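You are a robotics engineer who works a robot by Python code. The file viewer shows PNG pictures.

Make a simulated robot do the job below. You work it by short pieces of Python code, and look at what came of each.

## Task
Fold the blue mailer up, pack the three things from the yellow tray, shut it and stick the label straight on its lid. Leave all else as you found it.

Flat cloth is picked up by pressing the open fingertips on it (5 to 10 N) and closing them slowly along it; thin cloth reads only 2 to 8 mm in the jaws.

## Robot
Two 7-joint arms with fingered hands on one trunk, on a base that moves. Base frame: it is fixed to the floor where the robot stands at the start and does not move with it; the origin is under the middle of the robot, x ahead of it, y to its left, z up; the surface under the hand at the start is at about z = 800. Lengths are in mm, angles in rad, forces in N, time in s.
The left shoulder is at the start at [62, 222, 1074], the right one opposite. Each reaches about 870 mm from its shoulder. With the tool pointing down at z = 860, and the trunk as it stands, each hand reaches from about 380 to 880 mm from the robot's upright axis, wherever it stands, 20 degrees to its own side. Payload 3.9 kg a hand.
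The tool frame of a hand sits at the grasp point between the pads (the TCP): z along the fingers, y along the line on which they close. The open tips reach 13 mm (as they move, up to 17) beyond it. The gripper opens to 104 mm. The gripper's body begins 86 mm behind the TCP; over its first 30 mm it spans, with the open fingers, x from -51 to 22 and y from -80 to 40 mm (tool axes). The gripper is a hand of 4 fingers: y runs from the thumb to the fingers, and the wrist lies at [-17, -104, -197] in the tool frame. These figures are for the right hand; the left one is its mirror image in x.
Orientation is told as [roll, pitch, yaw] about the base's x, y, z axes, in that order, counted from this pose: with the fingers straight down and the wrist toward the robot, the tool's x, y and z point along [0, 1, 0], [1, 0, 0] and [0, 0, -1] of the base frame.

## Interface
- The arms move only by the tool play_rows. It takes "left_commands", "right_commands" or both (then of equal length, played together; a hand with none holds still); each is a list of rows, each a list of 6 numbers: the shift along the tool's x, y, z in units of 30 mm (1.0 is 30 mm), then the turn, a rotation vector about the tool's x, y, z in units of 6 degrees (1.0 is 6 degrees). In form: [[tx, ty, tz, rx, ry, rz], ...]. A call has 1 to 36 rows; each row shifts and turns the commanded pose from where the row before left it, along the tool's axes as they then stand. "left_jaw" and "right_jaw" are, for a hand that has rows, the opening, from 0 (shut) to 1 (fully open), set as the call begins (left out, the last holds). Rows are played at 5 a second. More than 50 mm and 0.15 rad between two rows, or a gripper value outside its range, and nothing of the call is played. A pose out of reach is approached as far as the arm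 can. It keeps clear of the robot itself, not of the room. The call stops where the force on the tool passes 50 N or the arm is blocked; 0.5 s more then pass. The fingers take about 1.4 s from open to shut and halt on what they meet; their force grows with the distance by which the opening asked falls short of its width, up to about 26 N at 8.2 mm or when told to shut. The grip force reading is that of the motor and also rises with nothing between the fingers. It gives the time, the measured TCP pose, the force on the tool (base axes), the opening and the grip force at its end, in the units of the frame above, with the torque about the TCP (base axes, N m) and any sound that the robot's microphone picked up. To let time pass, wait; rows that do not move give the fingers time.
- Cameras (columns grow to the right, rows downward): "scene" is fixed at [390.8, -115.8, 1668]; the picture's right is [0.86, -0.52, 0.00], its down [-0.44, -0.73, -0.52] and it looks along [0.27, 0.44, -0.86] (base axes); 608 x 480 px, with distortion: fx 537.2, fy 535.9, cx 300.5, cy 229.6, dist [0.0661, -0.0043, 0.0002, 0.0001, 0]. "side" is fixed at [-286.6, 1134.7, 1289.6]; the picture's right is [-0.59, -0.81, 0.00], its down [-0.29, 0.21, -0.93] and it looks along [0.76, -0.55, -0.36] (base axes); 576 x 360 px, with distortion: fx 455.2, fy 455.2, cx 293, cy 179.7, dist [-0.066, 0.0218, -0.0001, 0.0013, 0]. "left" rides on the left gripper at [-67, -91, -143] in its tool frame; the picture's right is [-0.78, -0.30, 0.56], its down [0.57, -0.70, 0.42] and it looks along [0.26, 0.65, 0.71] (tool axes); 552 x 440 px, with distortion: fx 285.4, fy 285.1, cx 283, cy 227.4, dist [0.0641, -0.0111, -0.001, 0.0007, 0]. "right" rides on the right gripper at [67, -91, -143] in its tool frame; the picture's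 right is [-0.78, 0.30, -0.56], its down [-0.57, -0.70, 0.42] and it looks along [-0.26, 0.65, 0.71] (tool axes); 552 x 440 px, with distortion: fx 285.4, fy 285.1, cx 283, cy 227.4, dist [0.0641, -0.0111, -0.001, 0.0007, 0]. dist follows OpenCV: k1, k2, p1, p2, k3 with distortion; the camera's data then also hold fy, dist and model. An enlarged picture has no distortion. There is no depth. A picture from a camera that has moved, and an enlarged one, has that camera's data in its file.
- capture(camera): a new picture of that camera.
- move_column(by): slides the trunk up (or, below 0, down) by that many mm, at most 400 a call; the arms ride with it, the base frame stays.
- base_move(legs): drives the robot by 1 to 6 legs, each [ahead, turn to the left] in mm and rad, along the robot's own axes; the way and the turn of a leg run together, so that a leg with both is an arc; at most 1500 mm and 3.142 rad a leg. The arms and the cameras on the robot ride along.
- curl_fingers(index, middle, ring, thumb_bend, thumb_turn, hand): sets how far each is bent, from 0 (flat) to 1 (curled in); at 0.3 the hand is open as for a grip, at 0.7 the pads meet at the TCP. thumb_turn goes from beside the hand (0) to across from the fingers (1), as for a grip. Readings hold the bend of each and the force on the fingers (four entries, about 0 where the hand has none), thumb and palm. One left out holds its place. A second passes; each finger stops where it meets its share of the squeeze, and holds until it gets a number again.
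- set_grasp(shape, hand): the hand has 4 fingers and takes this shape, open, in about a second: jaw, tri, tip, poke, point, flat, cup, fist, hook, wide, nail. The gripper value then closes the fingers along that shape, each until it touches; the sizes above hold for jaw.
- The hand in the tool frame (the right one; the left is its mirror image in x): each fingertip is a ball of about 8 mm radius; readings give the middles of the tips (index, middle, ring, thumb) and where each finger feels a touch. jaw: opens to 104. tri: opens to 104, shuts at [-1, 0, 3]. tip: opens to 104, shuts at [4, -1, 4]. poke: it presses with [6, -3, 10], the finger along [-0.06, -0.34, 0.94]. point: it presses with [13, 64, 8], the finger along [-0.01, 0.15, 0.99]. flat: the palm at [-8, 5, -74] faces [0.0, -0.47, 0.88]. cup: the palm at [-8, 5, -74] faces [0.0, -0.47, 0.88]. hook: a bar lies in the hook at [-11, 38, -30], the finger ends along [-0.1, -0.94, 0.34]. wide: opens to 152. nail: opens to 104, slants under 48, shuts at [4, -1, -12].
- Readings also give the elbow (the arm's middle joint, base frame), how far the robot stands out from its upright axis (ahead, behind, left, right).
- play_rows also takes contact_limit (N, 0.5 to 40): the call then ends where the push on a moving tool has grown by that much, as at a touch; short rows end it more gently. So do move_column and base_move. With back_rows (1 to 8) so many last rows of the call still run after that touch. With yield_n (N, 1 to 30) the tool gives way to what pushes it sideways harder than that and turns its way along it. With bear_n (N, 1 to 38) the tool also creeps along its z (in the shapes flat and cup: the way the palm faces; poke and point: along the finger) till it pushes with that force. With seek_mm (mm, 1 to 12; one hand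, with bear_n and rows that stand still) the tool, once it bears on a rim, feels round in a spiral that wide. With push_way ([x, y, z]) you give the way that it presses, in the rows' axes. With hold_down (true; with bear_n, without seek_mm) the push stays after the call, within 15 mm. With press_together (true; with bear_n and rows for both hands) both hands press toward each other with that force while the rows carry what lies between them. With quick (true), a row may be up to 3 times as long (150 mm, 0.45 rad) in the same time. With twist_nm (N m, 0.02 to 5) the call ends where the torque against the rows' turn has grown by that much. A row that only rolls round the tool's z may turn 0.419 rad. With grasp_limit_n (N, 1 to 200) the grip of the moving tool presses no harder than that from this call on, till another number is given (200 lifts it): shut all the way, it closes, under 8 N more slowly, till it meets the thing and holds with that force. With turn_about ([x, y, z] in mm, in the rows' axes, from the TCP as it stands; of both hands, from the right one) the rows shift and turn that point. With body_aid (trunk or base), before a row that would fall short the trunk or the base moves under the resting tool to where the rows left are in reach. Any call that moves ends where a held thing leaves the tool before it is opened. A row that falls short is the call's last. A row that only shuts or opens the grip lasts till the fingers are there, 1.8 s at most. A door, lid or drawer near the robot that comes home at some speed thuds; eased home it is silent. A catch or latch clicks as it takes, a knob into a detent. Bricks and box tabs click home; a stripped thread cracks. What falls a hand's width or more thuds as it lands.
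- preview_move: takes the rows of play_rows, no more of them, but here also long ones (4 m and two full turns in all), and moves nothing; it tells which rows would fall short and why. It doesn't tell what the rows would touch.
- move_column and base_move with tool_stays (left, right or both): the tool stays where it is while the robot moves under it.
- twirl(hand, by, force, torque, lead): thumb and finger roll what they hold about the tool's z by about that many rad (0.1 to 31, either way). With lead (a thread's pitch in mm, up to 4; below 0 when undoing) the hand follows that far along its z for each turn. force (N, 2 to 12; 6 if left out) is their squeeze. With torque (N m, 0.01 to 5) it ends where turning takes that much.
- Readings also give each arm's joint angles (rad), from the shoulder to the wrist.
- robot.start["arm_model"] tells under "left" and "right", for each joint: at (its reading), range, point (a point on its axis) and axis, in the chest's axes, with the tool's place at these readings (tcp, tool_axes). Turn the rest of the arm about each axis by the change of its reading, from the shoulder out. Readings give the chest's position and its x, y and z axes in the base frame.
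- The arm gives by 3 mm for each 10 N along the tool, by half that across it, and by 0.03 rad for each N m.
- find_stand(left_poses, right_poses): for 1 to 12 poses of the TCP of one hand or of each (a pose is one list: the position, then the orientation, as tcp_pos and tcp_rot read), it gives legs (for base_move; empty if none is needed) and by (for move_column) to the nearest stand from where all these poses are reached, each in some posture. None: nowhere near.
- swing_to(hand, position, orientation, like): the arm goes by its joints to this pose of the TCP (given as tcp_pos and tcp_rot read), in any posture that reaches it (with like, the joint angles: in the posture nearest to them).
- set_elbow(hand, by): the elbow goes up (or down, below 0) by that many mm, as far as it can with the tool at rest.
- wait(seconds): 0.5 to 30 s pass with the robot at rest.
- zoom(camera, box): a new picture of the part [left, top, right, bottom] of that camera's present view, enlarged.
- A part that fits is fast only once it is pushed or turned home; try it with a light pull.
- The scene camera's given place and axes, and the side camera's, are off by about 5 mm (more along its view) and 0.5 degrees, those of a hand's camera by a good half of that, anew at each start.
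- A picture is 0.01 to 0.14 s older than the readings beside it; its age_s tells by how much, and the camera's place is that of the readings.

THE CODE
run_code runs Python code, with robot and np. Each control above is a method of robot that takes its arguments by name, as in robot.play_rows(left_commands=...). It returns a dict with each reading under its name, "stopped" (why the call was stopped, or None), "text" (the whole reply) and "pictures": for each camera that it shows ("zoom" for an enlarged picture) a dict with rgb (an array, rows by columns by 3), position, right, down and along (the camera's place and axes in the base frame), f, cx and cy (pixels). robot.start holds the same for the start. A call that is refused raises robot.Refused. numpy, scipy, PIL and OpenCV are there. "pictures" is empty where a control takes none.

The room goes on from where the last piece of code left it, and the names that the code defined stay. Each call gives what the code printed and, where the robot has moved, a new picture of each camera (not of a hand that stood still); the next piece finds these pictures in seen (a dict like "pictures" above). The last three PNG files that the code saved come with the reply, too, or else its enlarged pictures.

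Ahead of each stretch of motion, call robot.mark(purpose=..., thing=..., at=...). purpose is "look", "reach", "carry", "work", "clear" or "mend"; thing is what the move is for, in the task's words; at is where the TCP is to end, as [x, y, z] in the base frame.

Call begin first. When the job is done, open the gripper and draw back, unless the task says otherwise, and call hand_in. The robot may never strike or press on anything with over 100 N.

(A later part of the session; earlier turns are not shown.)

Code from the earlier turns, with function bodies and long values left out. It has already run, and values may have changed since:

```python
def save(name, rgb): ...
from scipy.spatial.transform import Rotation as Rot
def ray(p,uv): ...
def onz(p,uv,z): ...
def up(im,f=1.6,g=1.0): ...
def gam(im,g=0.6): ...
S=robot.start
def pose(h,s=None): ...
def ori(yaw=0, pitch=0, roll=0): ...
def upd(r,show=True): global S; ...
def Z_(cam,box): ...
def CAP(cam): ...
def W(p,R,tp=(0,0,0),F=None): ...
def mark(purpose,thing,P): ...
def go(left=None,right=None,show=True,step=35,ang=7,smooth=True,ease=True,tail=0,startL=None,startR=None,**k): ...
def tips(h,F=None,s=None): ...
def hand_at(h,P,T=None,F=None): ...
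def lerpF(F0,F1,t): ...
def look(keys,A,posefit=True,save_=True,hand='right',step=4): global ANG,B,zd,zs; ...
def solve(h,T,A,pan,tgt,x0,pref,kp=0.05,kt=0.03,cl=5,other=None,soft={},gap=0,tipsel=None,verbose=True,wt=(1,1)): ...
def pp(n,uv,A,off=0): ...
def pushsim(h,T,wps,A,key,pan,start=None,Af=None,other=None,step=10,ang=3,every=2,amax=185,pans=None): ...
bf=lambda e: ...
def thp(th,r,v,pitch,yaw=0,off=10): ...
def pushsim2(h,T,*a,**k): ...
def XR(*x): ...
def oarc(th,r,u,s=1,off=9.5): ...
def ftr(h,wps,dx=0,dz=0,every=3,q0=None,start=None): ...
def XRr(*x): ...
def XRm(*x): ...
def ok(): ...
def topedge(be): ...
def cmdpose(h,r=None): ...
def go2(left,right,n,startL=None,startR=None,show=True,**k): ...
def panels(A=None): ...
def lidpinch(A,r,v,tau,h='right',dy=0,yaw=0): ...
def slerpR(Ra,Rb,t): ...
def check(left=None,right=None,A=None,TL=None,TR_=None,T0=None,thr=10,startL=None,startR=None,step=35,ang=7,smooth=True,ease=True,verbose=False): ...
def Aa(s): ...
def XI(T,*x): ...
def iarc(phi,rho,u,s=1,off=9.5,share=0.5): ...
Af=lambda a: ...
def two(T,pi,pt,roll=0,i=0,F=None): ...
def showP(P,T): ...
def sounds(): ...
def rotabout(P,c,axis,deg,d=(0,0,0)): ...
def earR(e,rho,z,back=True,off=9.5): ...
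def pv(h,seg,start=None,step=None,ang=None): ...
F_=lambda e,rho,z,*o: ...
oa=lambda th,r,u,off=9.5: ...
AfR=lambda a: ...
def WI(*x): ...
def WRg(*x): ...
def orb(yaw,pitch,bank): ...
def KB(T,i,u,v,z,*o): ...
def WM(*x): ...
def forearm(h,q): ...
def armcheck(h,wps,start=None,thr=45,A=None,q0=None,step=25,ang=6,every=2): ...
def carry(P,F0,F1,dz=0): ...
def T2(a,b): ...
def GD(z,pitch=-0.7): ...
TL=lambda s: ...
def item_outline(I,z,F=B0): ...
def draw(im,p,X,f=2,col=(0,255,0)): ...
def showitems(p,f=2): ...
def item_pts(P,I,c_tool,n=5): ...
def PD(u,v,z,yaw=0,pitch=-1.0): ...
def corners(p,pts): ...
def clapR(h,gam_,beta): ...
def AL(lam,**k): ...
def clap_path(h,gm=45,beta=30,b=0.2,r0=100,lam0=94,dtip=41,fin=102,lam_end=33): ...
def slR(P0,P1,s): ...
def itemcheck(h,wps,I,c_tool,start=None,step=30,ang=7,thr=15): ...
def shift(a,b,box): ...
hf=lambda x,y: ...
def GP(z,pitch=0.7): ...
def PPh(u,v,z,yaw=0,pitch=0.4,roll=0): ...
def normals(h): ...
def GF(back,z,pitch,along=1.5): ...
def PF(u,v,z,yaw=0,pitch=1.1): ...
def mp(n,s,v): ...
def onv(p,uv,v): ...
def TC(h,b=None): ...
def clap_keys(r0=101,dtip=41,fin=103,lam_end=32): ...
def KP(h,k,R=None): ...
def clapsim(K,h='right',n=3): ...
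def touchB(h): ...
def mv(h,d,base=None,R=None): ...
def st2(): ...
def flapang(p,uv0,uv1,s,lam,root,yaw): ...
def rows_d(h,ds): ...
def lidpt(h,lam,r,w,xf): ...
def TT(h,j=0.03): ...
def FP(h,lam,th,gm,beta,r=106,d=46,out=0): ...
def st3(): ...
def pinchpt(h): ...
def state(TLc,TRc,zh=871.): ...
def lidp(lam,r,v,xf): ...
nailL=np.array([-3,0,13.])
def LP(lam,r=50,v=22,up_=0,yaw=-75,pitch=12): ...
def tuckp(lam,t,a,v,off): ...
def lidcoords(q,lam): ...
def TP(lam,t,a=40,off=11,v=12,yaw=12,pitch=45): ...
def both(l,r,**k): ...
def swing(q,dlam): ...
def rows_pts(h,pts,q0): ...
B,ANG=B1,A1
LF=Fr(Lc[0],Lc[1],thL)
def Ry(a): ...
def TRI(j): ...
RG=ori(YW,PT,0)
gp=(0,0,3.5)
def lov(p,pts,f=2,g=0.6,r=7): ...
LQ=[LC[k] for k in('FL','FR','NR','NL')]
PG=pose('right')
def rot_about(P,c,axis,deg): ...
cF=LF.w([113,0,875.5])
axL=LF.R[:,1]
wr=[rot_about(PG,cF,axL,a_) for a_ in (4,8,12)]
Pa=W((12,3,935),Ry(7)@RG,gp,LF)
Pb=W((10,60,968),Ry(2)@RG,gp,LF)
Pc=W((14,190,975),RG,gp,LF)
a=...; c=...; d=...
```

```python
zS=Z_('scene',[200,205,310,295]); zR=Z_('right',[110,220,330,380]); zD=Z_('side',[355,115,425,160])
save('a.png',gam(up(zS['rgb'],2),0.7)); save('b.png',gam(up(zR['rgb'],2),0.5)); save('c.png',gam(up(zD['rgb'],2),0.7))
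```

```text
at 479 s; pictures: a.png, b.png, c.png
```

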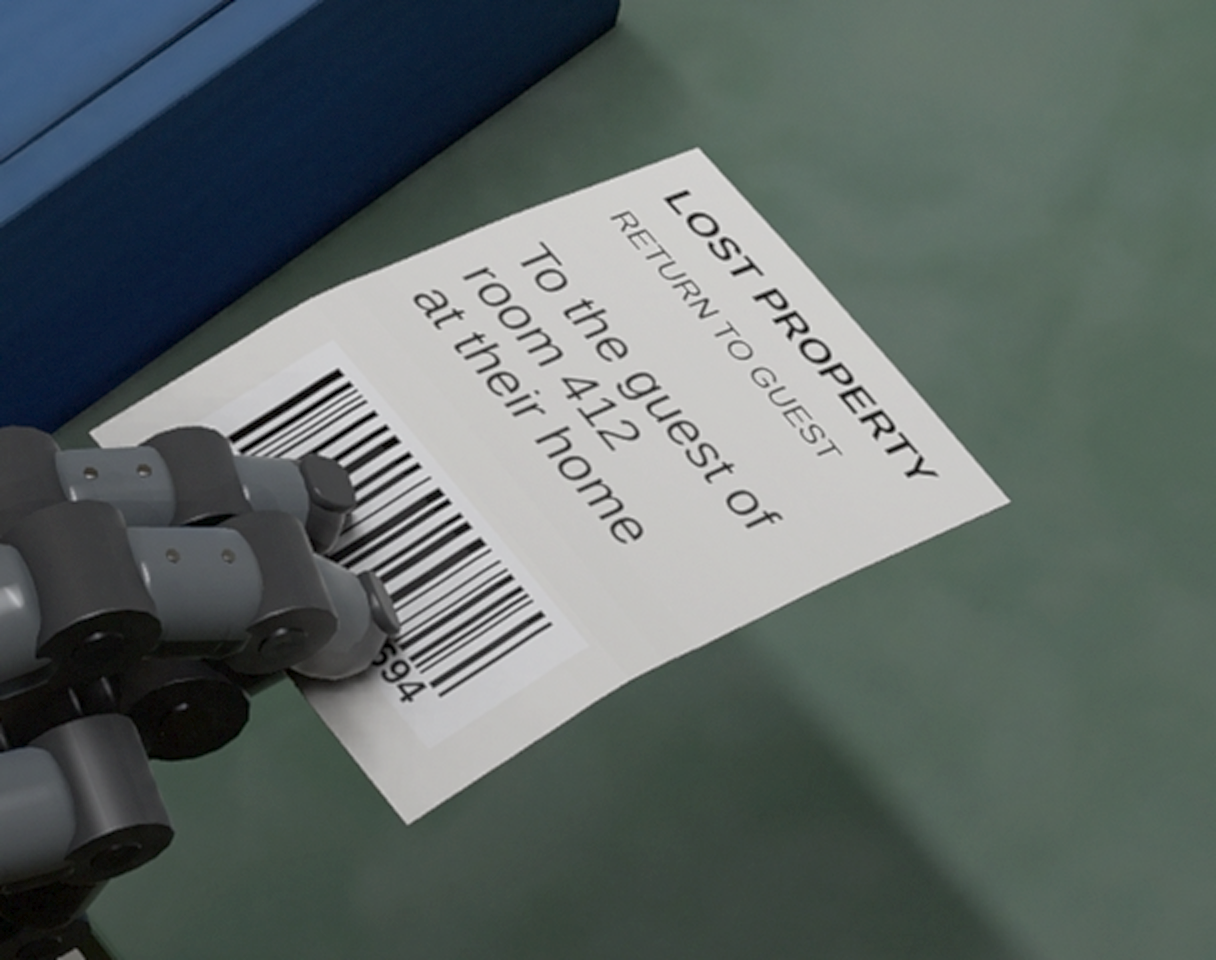

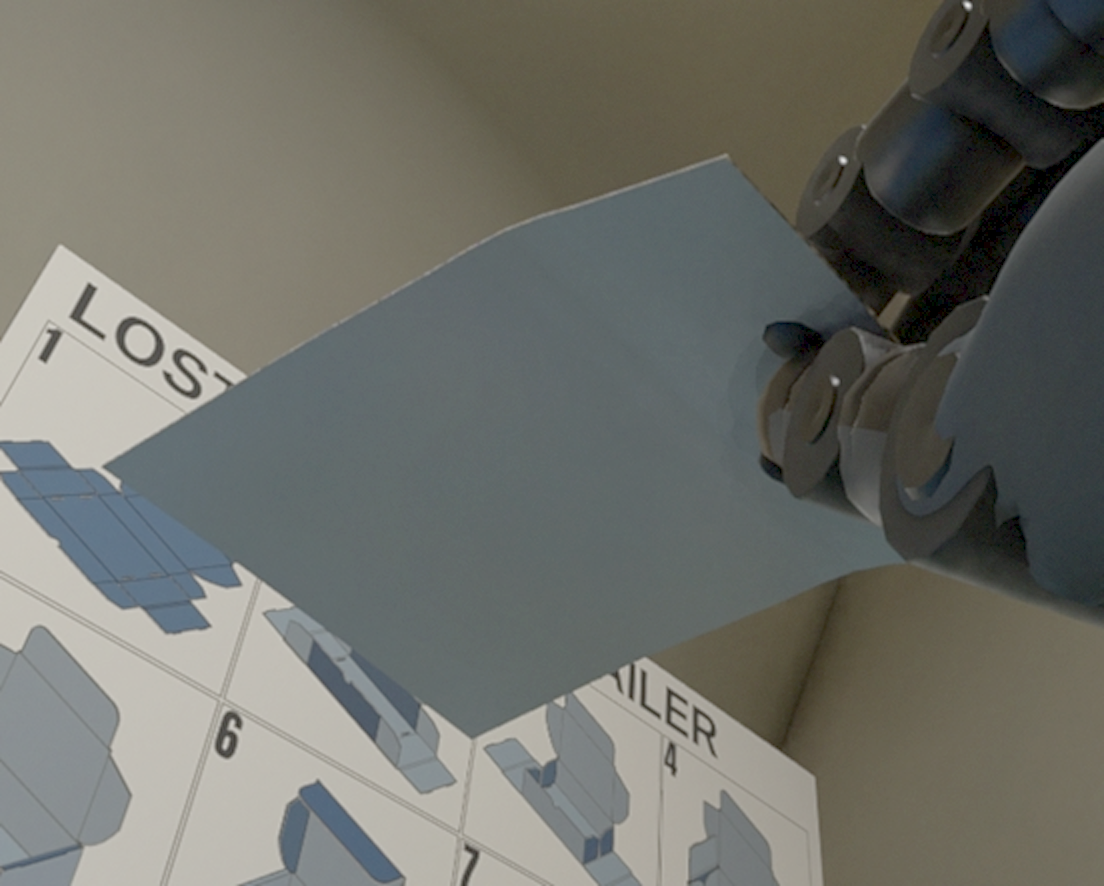

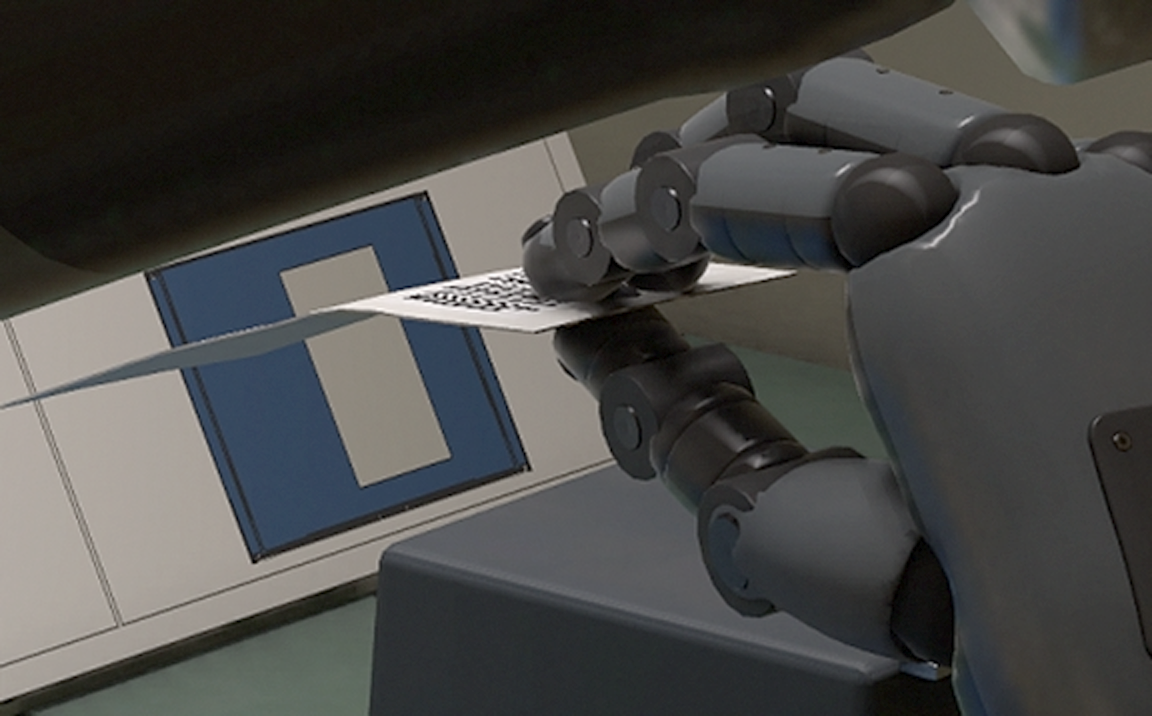

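```python
from scipy.optimize import least_squares
LL,LW=114.0,76.0
def labm(x,F=None):
    F=F or B
    # x: near-edge centre (u,v,z), yaw, roll, tilt1..3 (deg, >0 = far end down)
    Rr=Rot.from_euler('z',x[3],degrees=True).as_matrix()@Rot.from_euler('x',x[4],degrees=True).as_matrix()
    c=[np.zeros(3)]
    for t in np.radians(x[5:8]): c.append(c[-1]+LL/3*np.array([np.cos(t),0,-np.sin(t)]))
    P={}
    for n,ci in zip(('N','1','2','F'),c):
        for s,sg in(('L',1),('R',-1)): P[n+s]=F.w(x[:3]+Rr@(ci+[0,sg*LW/2,0]))
    return P
def labfit(obs,x0,F=None):
    def res(x):
        P=labm(x,F); r=[]
        for p,d,w in obs:
            for k,uv in d.items():
                c,v=ray(p,hf(*uv)); v=v[0]; e=(P[k]-c); e=e-v*(e@v); r+=list(w*e)
        r+=[0.05*(x[7]-x[6]-3)]
        return np.array(r)
    s=least_squares(res,x0); print('fit',s.x.round(2),'rms %.2f'%np.sqrt(np.mean(s.fun**2)))
    return s.x
def labpoly(x,F=None): P=labm(x,F); return [P[k] for k in('NL','1L','2L','FL','FR','2R','1R','NR')]
oS=(zS,{'NL':(89,432),'FL':(699,147),'FR':(1011,502),'NR':(408,825),'1L':(316,293),'1R':(622,681)},1)
oR=(zR,{'NL':(727,154),'FL':(103,466),'FR':(473,738),'1L':(508,228),'1R':(848,572)},1)
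oD=(zD,{'NL':(537,333),'NR':(797,273)},0.7)
x0=np.r_[B.l(pose('right')[0])-[10,0,0],-3,0,8,25,28]
xa=labfit([oS,oR,oD],x0); xs=labfit([oS],xa); xr=labfit([oR,(zS,oS[1],0.05)],xa)
print({k:B.l(v).round(1) for k,v in labm(xa).items()}); print(B.l(pose('right')[0]).round(1))
save('a.png',lov(zS,[labpoly(xa)])); save('b.png',lov(zR,[labpoly(xa)])); save('c.png',lov(zD,[labpoly(xa)]))
```

```text
fit [ -90.74 -252.84  973.8    -2.56    3.79    6.83   20.66   27.65] rms 0.47
fit [ -89.66 -250.19  968.58   -2.98    4.04    3.92   22.9    25.75] rms 0.29
fit [ -88.73 -254.19  974.02   -2.62    4.21    6.16   21.83   26.86] rms 0.15
{'NL': array([ -89. , -215. ,  976.3]), 'NR': array([ -92.4, -290.7,  971.3]), '1L': array([ -51.3, -216.3,  971.8]), '1R': array([ -54.7, -292.1,  966.8]), '2L': array([ -15.8, -217. ,  958.4]), '2R': array([ -19.2, -292.8,  953.4]), 'FL': array([  17.9, -217.4,  940.8]), 'FR': array([  14.5, -293.1,  935.8])}
[ -81.4 -252.2  974.5]
at 479 s; pictures: a.png, b.png, c.png
```

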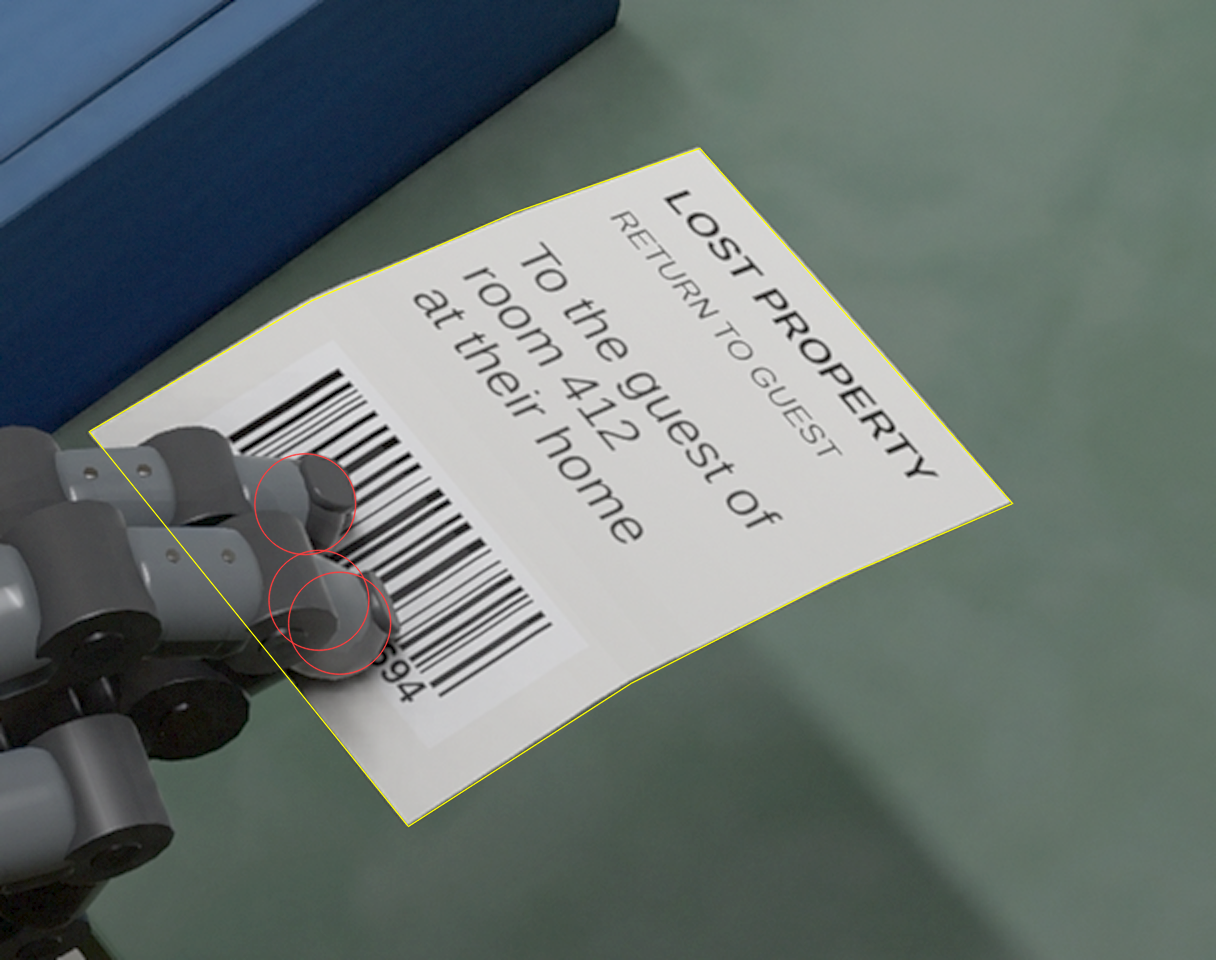

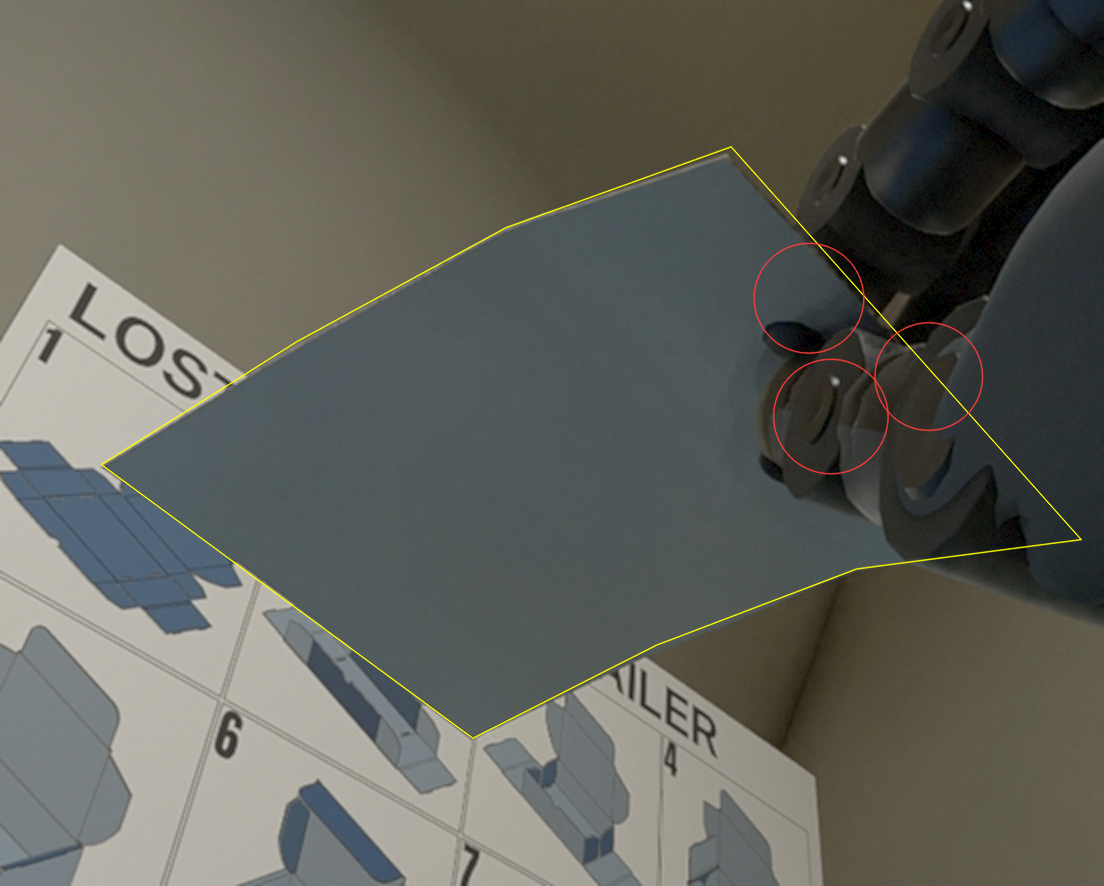

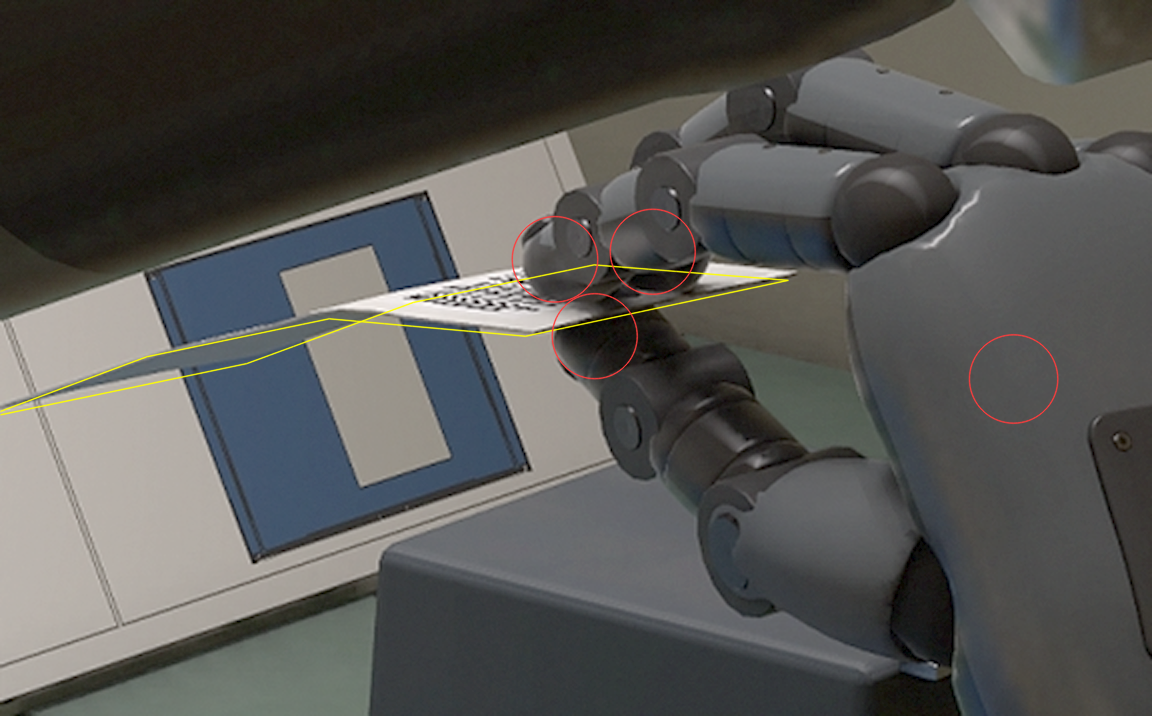

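```python
P0=pose('right'); xh=(xa+xr)/2
Rlab=B.R@Rot.from_euler('z',xh[3],degrees=True).as_matrix()@Rot.from_euler('x',xh[4],degrees=True).as_matrix()@Ry(xh[5])   # first strip
nE=P0[1].T@(B.w(xh[:3])-P0[0]); RinH=P0[1].T@Rlab; print(nE.round(1))
def HP(near,t1,yaw=0,roll=0):
    "hand pose that puts the near edge centre at B point near, first strip tilted t1"
    Rl=B.R@Rot.from_euler('z',yaw,degrees=True).as_matrix()@Rot.from_euler('x',roll,degrees=True).as_matrix()@Ry(t1); R=Rl@RinH.T
    return B.w(near)-R@nE,R
ts=np.radians(xh[5:8]); ext=38*np.cos(ts).sum(); drop=38*np.sin(ts).sum(); print(ext,drop)
Ph=HP((58-ext,-20.2,871.5+10+drop),xh[5])
Pm=HP((-62,-110,950),xh[5])
check(right=[Pm,Ph],TR_=TRI(0),thr=15,step=30)
if pv('right',[Pm,Ph],step=30,ang=5):
    mark('carry','label',Ph)
    r=go(right=[Pm,Ph],step=28,ang=5,tail=2)
    print(S['right_fingertips'],B.l(pose('right')[0]).round(1),B.l(Ph[0]).round(1)); sounds()
    zS=Z_('scene',[110,120,265,250]); zR=Z_('right',[60,200,340,420]); zD=Z_('side',[275,150,375,215]); zL=Z_('left',[270,100,552,330])
    save('a.png',gam(up(zS['rgb'],2),0.7)); save('b.png',gam(up(zL['rgb'],2),0.7)); save('c.png',gam(up(zD['rgb'],2),0.7))
```

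```text
[-4.1 -0.9 -7.4]
106.95459173922438 35.47029522042149
8 L:  | R: f[th1 14 th2 14]
9 L:  | R: f[th1 10 th2 11] l[th2 14 th1 15] t[th2 14 th1 15]
10 rows
9 every row is in reach
t 481.7 stopped: None
  L box [ 37.8  44.8 920.7] rpy [ -0.1 -11.6 -75. ] F [-0.4 -0.4  1. ] w 0.0 ff [0.1, 0.0, 0.0, 0.1, 0.1, 0.0]
  R box [-40.  -18.1 917.8] rpy [-64.1 -85.8  46.8] F [-0.3 -0.3 -1.2] w 0.0 ff [3.6, 2.4, 0.0, 0.1, 5.5, 0.1]
[[7.8, 5.9, 4.3], [-11.4, 6.1, 3.8], [-30.1, -3.9, -64.0], [0.0, -7.6, 2.8]] [-40.  -18.1 917.8] [-40.7 -18.4 917.4]
at 482 s; pictures: scene, right, side, a.png, b.png, c.png
```

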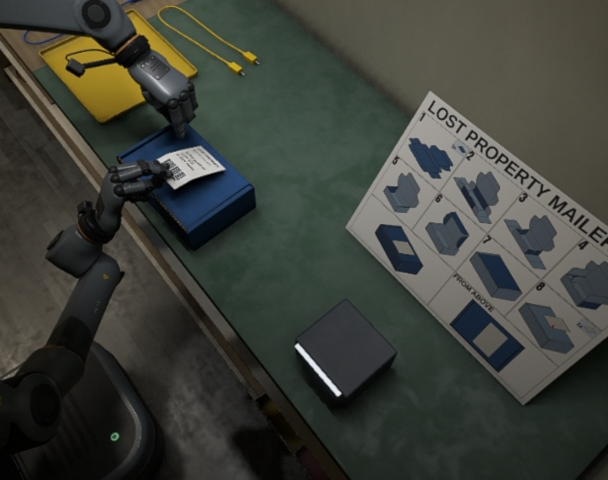

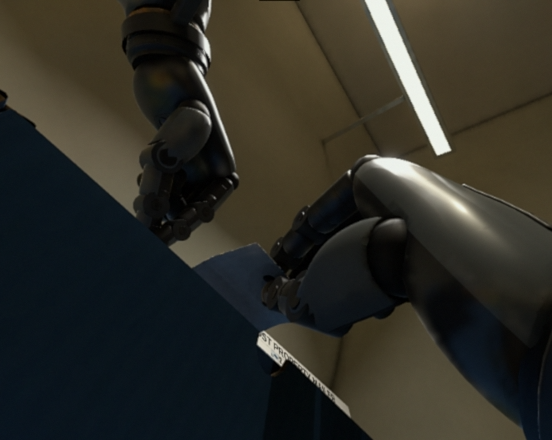

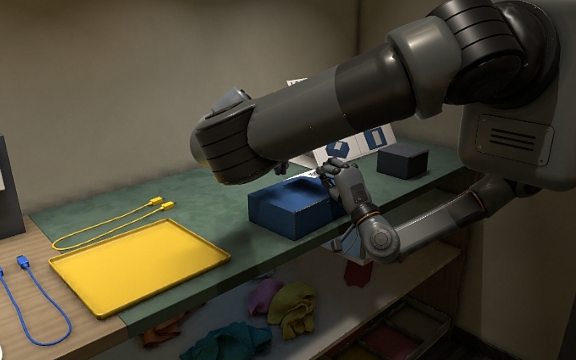

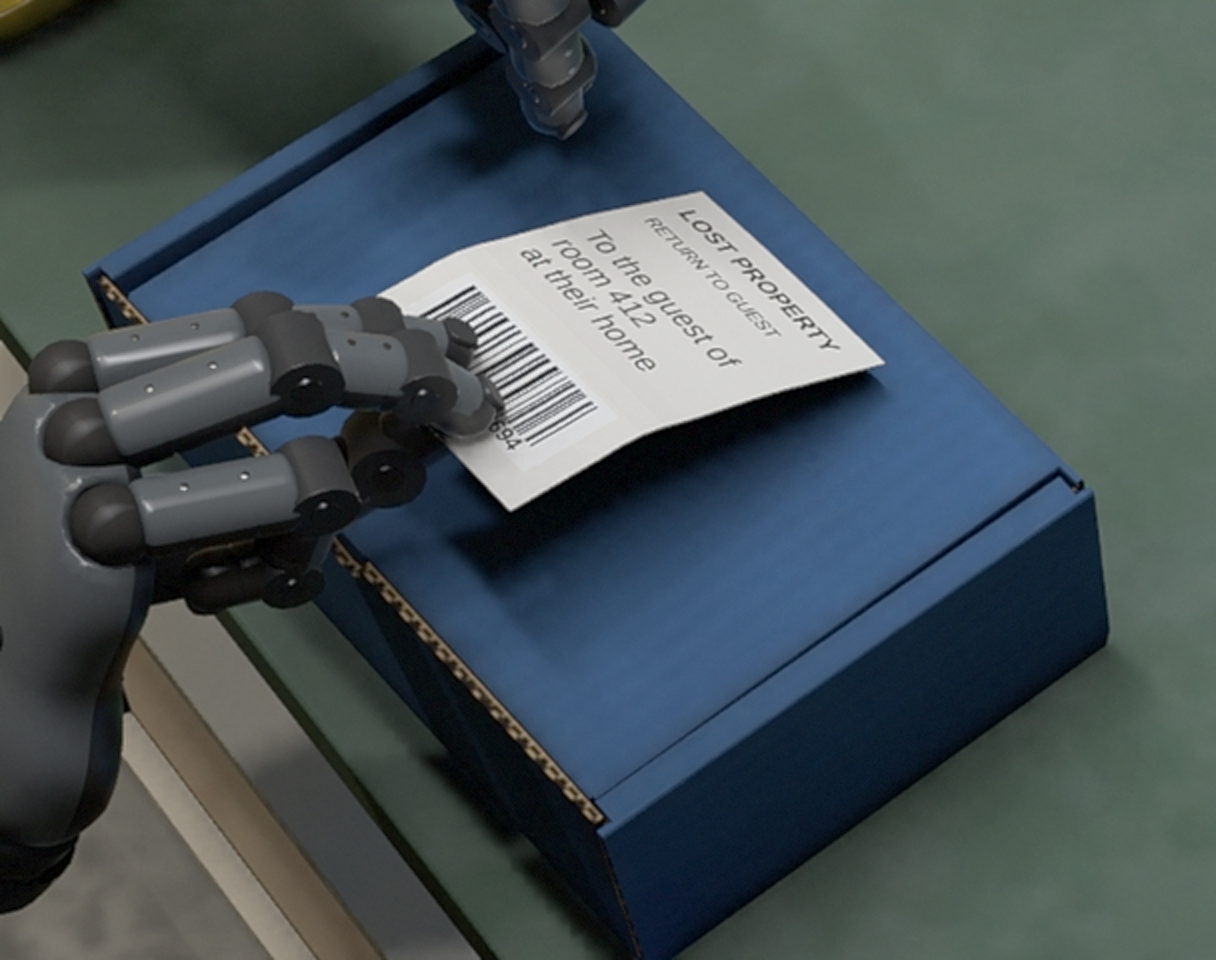

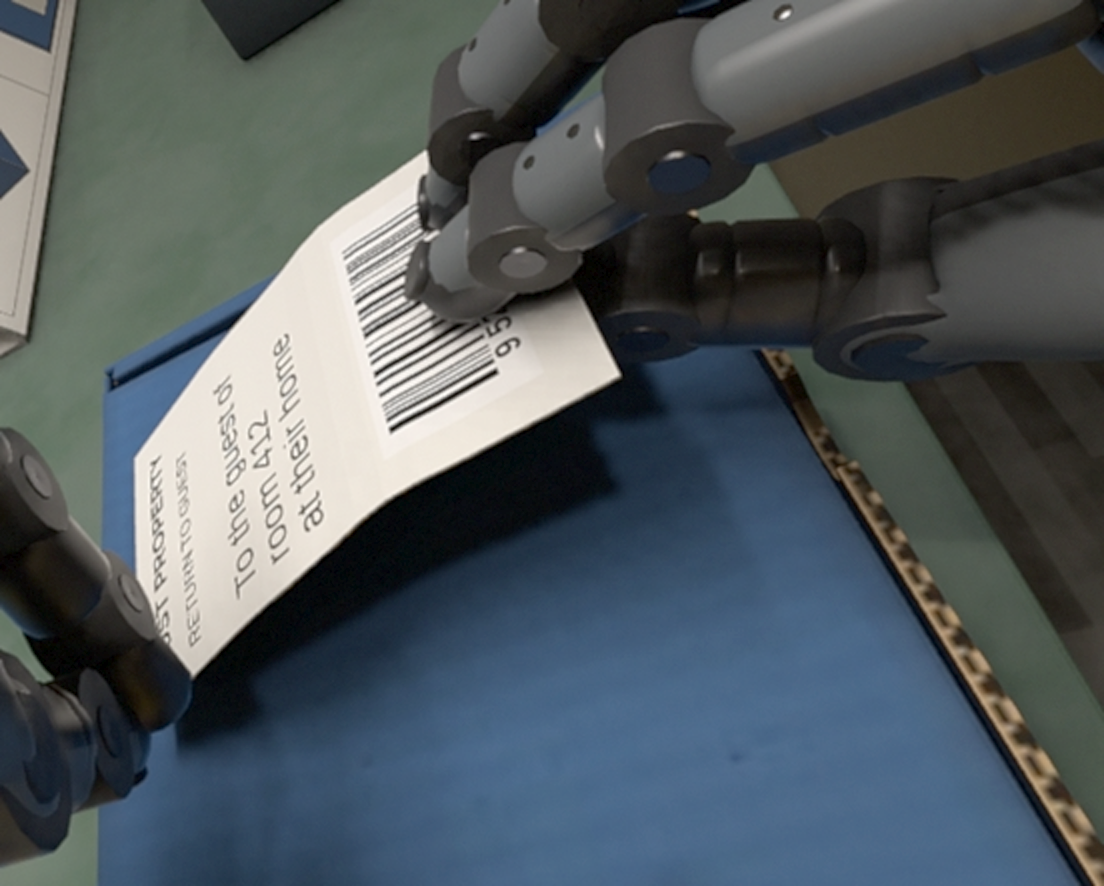

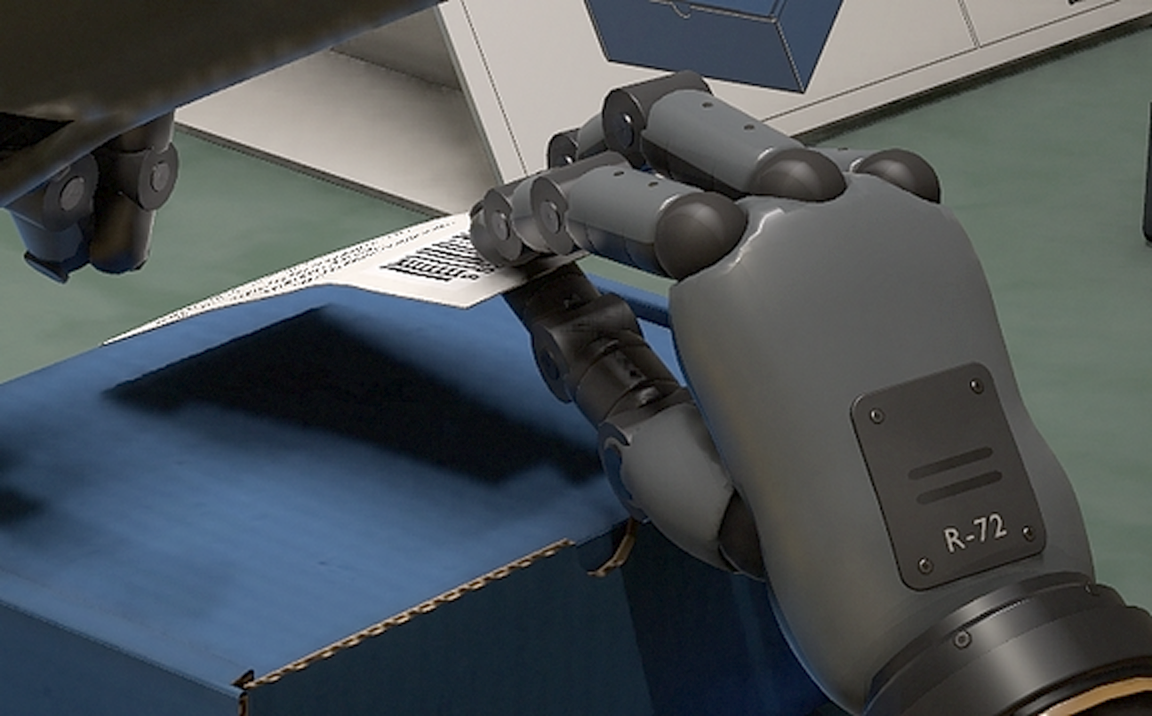

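```python
oS=(zS,{'FL':(701,191),'FR':(886,364),'NR':(510,513),'1L':(470,245),'1R':(637,438)},1)
oL=(zL,{'NL':(621,377),'FR':(135,457),'1L':(386,501),'1R':(319,226)},1)
oD=(zD,{'FL':(103,344),'NL':(468,308),'1L':(328,283)},1)
x0=np.r_[58-ext,-20.2,917,0,0,xh[5:8]]
xa=labfit([oS,oL,oD],x0); xs=labfit([oS,oD],xa); xl=labfit([oL,oD],xa)
for x in (xa,xs,xl): print({k:B.l(v).round(1) for k,v in labm(x).items() if k[0] in 'NF'})
cs=[B.l(onz(zS,hf(*p),871.5)).ravel() for p in [(83,272),(608,836),(1094,490),(1062,467),(595,800)]]; print(np.round(cs,1))
an=lambda a,b: np.degrees(np.arctan2(*(b-a)[1::-1]))
print('front',an(cs[1],cs[0])-90,'right',an(cs[1],cs[2]))
cl=[B.l(onz(zL,hf(*p),871.5)).ravel() for p in [(104,400),(98,870),(765,355),(1075,880)]]; print(np.round(cl,1),an(cl[0],cl[1])-90,an(cl[2],cl[3])-90)
save('a.png',lov(zS,[labpoly(xa)])); save('b.png',lov(zL,[labpoly(xa)])); save('c.png',lov(zD,[labpoly(xa)]))
```

```text
fit [-50.75 -19.36 917.52   0.37  -0.36   5.59  18.85  31.41] rms 0.71
fit [-50.2  -19.5  917.59   0.2   -0.46   5.36  15.09  35.38] rms 0.74
fit [-51.66 -18.67 918.27   0.56  -0.73   6.    20.91  29.47] rms 0.25
{'NL': array([-51. ,  18.6, 917.3]), 'NR': array([-50.5, -57.4, 917.8]), 'FL': array([ 55.2,  19.1, 881.5]), 'FR': array([ 55.7, -56.9, 882. ])}
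{'NL': array([-50.3,  18.5, 917.3]), 'NR': array([-50.1, -57.5, 917.9]), 'FL': array([ 55.2,  18.6, 881.8]), 'FR': array([ 55.4, -57.4, 882.5])}
{'NL': array([-52. ,  19.3, 917.8]), 'NR': array([-51.3, -56.7, 918.7]), 'FL': array([ 54.3,  19.9, 881.6]), 'FR': array([ 55.1, -56.1, 882.5])}
[[ -76.2  111.9  871.5]
 [ -74.2 -116.5  871.5]
 [  74.9 -115.2  871.5]
 [  73.4 -104.4  871.5]
 [ -70.7 -106.4  871.5]]
front 0.48012008336641543 right 0.5018890308497855
[[ 73.4 -98.3 871.5]
 [ 73.5  42.4 871.5]
 [-72.9 -15.2 871.5]
 [-71.7  80.4 871.5]] -0.03369346302991971 -0.7490128354478287
at 482 s; pictures: a.png, b.png, c.png
```

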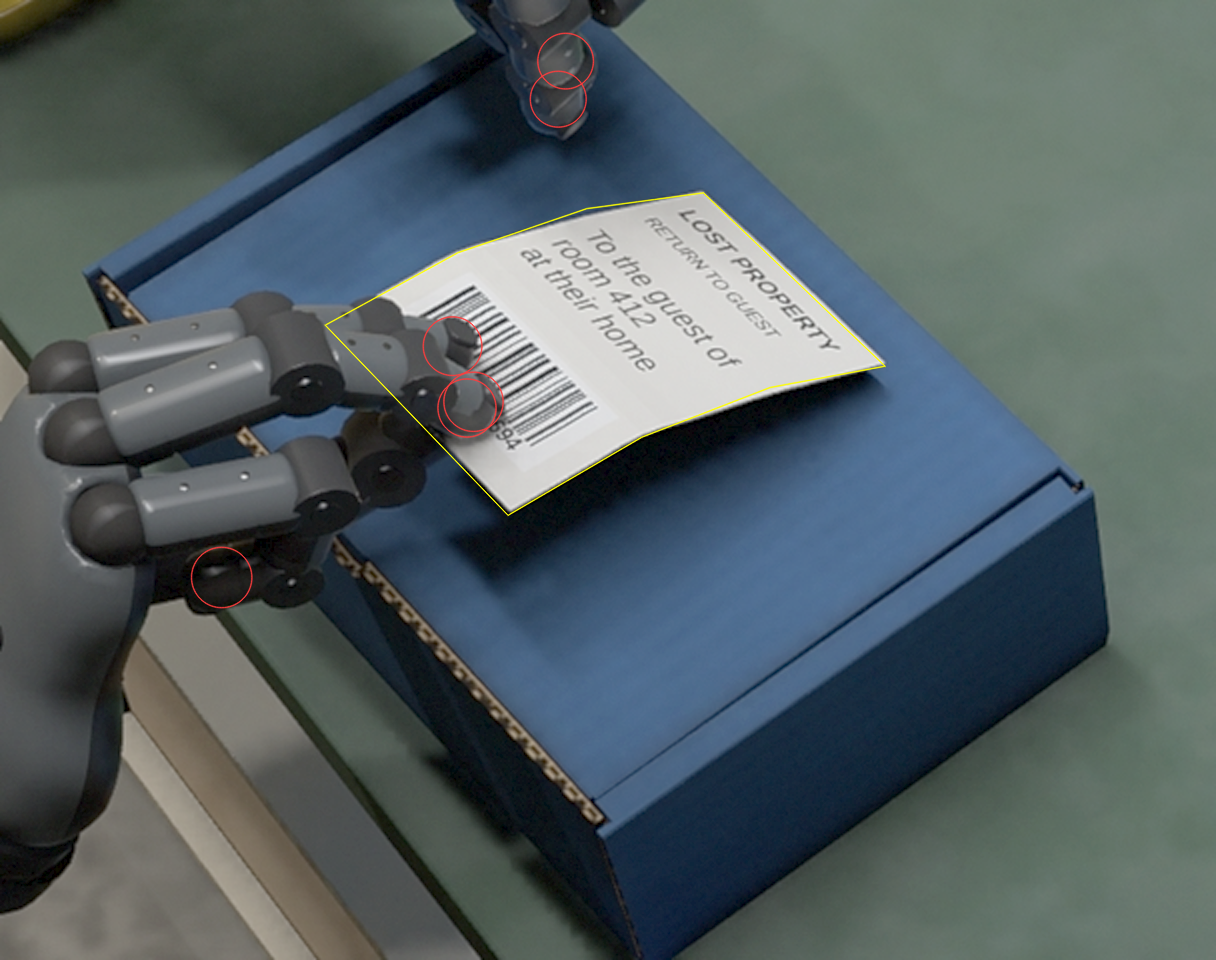

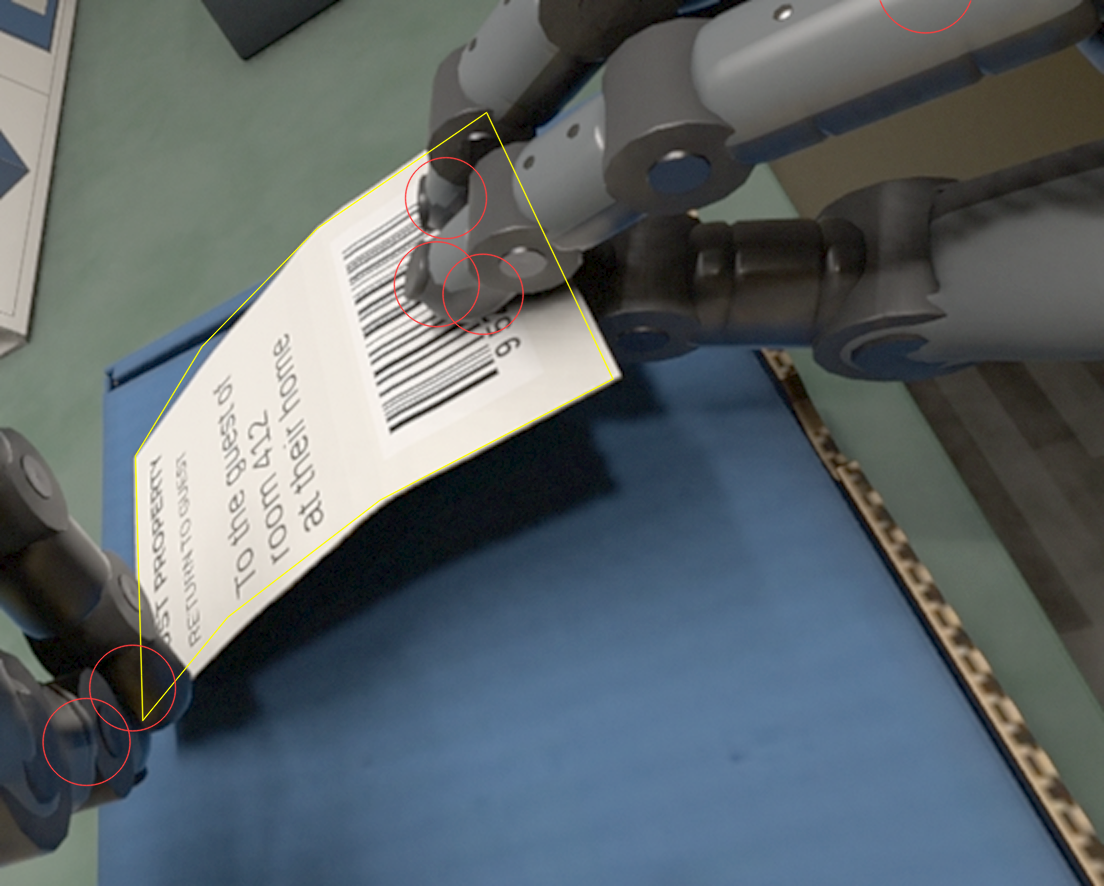

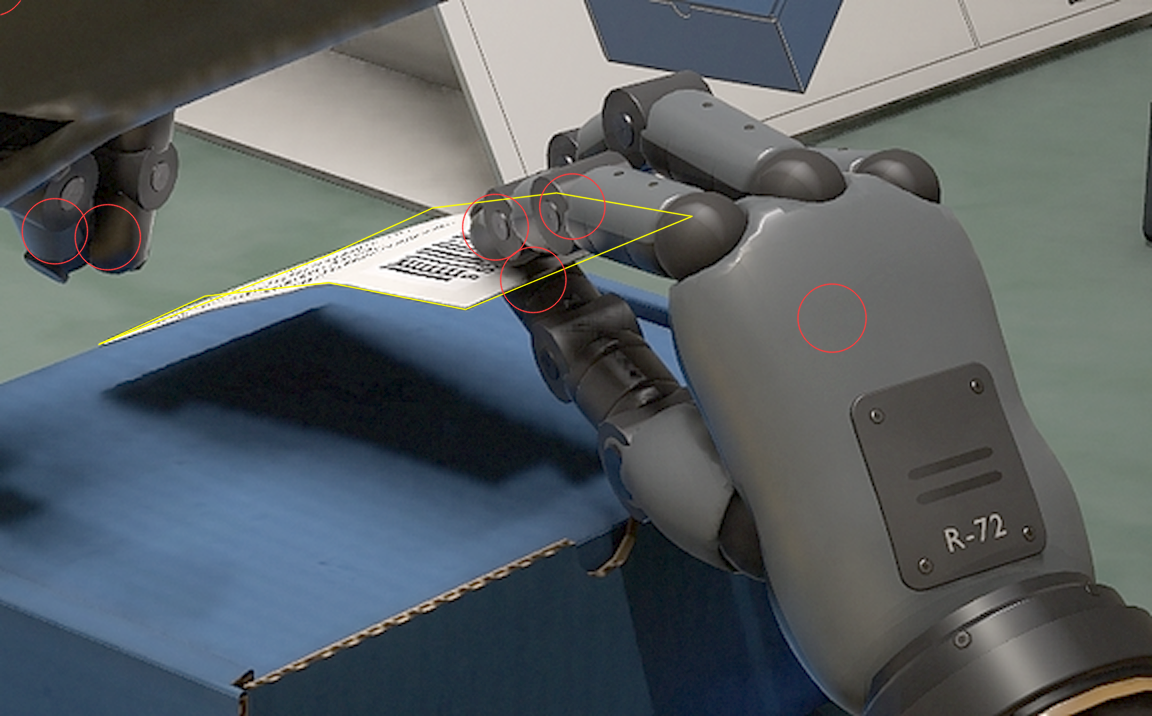

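```python
LL=113.3
P0=pose('right'); xh=xa.copy(); xh[3]=0.15
Rlab=B.R@Rot.from_euler('z',xh[3],degrees=True).as_matrix()@Rot.from_euler('x',xh[4],degrees=True).as_matrix()@Ry(xh[5])
nE=P0[1].T@(B.w(xh[:3])-P0[0]); RinH=P0[1].T@Rlab; print(nE.round(1))
Tn=np.array(S['right_fingertips'])
def clr(P,T):
    C,r,L=hand_at('right',P,T); top=np.where(C[:,0]>-72,869.5+(C[:,0]+60)*0.02,871.5)
    cl=np.where(C[:,0]>-76,np.minimum(C[:,2]-r-top,np.hypot(C[:,0]+74,C[:,2]-871.5)-r),np.hypot(C[:,0]+76,np.maximum(C[:,2]-871.5,0))-r)
    i=np.argsort(cl)[:2]; return [(str(L[k]),round(float(cl[k]),1)) for k in i]
VL=-21.5
for near,t1 in [((-49.2,907.2),5.6),((-49.8,906.4),11),((-50.6,905.6),17.5),((-50.2,902.5),22),((-49.9,901.4),24),((-49.8,901.4),26),((-50.5,899.5),24)]:
    P=HP((near[0],VL,near[1]),t1); print(near,t1,B.l(P[0]).round(1),clr(P,Tn),clr(P,TRI(0.08)))
print(nailL, B.l(W((38,VL,871.2),ori(-75,12),nailL)[0]), S['left_fingertips'])
```

```text
[-4.4 -0.9 -9.8]
(-49.2, 907.2) 5.6 [-38.5 -20.2 907.5] [('th1', -0.5), ('th2', -0.3)] [('th2', -5.2), ('th1', -3.9)]
(-49.8, 906.4) 11 [-39.1 -20.2 905.7] [('th2', 2.0), ('th1', 3.1)] [('th2', -2.4), ('th2', -1.9)]
(-50.6, 905.6) 17.5 [-40.  -20.2 903.7] [('th2', 5.2), ('th2', 5.5)] [('th2', 0.3), ('th2', 1.2)]
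(-50.2, 902.5) 22 [-39.8 -20.2 899.7] [('th2', 4.2), ('th2', 4.8)] [('th2', -0.4), ('th2', -0.3)]
(-49.9, 901.4) 24 [-39.6 -20.2 898.3] [('th2', 4.1), ('th2', 4.4)] [('th2', -0.7), ('th2', -0.3)]
(-49.8, 901.4) 26 [-39.6 -20.2 897.9] [('th2', 5.1), ('th2', 5.1)] [('th2', 0.1), ('th2', 0.8)]
(-50.5, 899.5) 24 [-40.2 -20.2 896.4] [('th2', 2.2), ('th2', 2.5)] [('th2', -2.6), ('th2', -1.9)]
[-3.  0. 13.] [ 40.198 -18.113 883.916] [[-6.8, 3.2, 3.5], [10.4, -2.0, -58.1], [30.0, -4.4, -64.8], [3.1, -1.9, 1.0]]
at 482 s; pictures: none, as the robot has not moved
```

```python
wr=[HP((u_,VL,z_),t_) for u_,z_,t_ in [(-48.6,909.3,8),(-49.9,907,13),(-50.6,905.4,18),(-49.9,901.6,24)]]
RL=ori(-75,12)
wl=[W((39,12,915),RL),W((40,-19,901),RL)]
check(left=wl,right=wr,thr=12,step=9,ang=3)
mark('carry','label',wr[-1])
r=go(left=wl,right=wr,step=9,ang=2.5,tail=2)
print(S['right_fingertips'],B.l(pose('right')[0]).round(1),B.l(wr[-1][0]).round(1),S.get('right_touch')); sounds()
zS=Z_('scene',[110,120,265,250]); zD=Z_('side',[275,150,375,215]); zL=Z_('left',[230,60,552,400])
TGT=[B.w([u_,v_,871]) for u_,v_ in[(57,VL+38),(57,VL-38),(-56.3,VL-38),(-56.3,VL+38)]]
save('a.png',lov(zS,[TGT],g=0.7)); save('b.png',gam(up(zL['rgb'],2),0.7)); save('c.png',gam(up(zD['rgb'],2),0.7))
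```

```text
0 L:  | R: f[th1 8 th2 9]
1 L:  | R: f[th2 5 th1 6] l[th2 8 th1 10] t[th2 8 th1 10]
2 L:  | R: f[th2 6 th1 7] l[th2 9 th1 11] t[th2 9 th1 11]
3 L:  | R: f[th2 6 th1 8] l[th2 9] t[th2 9]
4 L:  | R: f[th2 6 th1 10] l[th2 10] t[th2 10]
5 L:  | R: f[th2 7 th1 11] l[th2 10] t[th2 10]
6 L:  | R: f[th2 6 th1 11] l[th2 9] t[th2 9]
7 L:  | R: f[th2 6 th1 11] l[th2 9 th3 11] t[th2 9]
8 L:  | R: f[th2 5 th1 11] l[th2 8 th3 10] t[th2 8]
9 rows
t 483.9 stopped: None
  L box [ 40.1 -18.4 901.9] rpy [ -0.2 -12.4 -75.1] F [-0.1 -0.6 -0.7] w 0.0 ff [0.1, 0.1, 0.0, 0.0, 0.0, 0.0]
  R box [-38.6 -18.7 899. ] rpy [-24.9 -68.5   8. ] F [-0.6 -0.3  0.5] w 0.0 ff [3.6, 2.4, 0.0, 0.1, 5.6, 0.0]
[[7.8, 5.9, 4.3], [-11.4, 6.1, 3.8], [-30.1, -3.9, -64.0], [0.0, -7.6, 2.8]] [-38.6 -18.7 899. ] [-39.6 -20.2 898.5] [[7.1, -0.1, 3.2], [-11.3, -1.4, 3.0], None, [-0.6, -1.1, 2.4]]
at 484 s; pictures: scene, right, left, side, a.png, b.png, c.png
```

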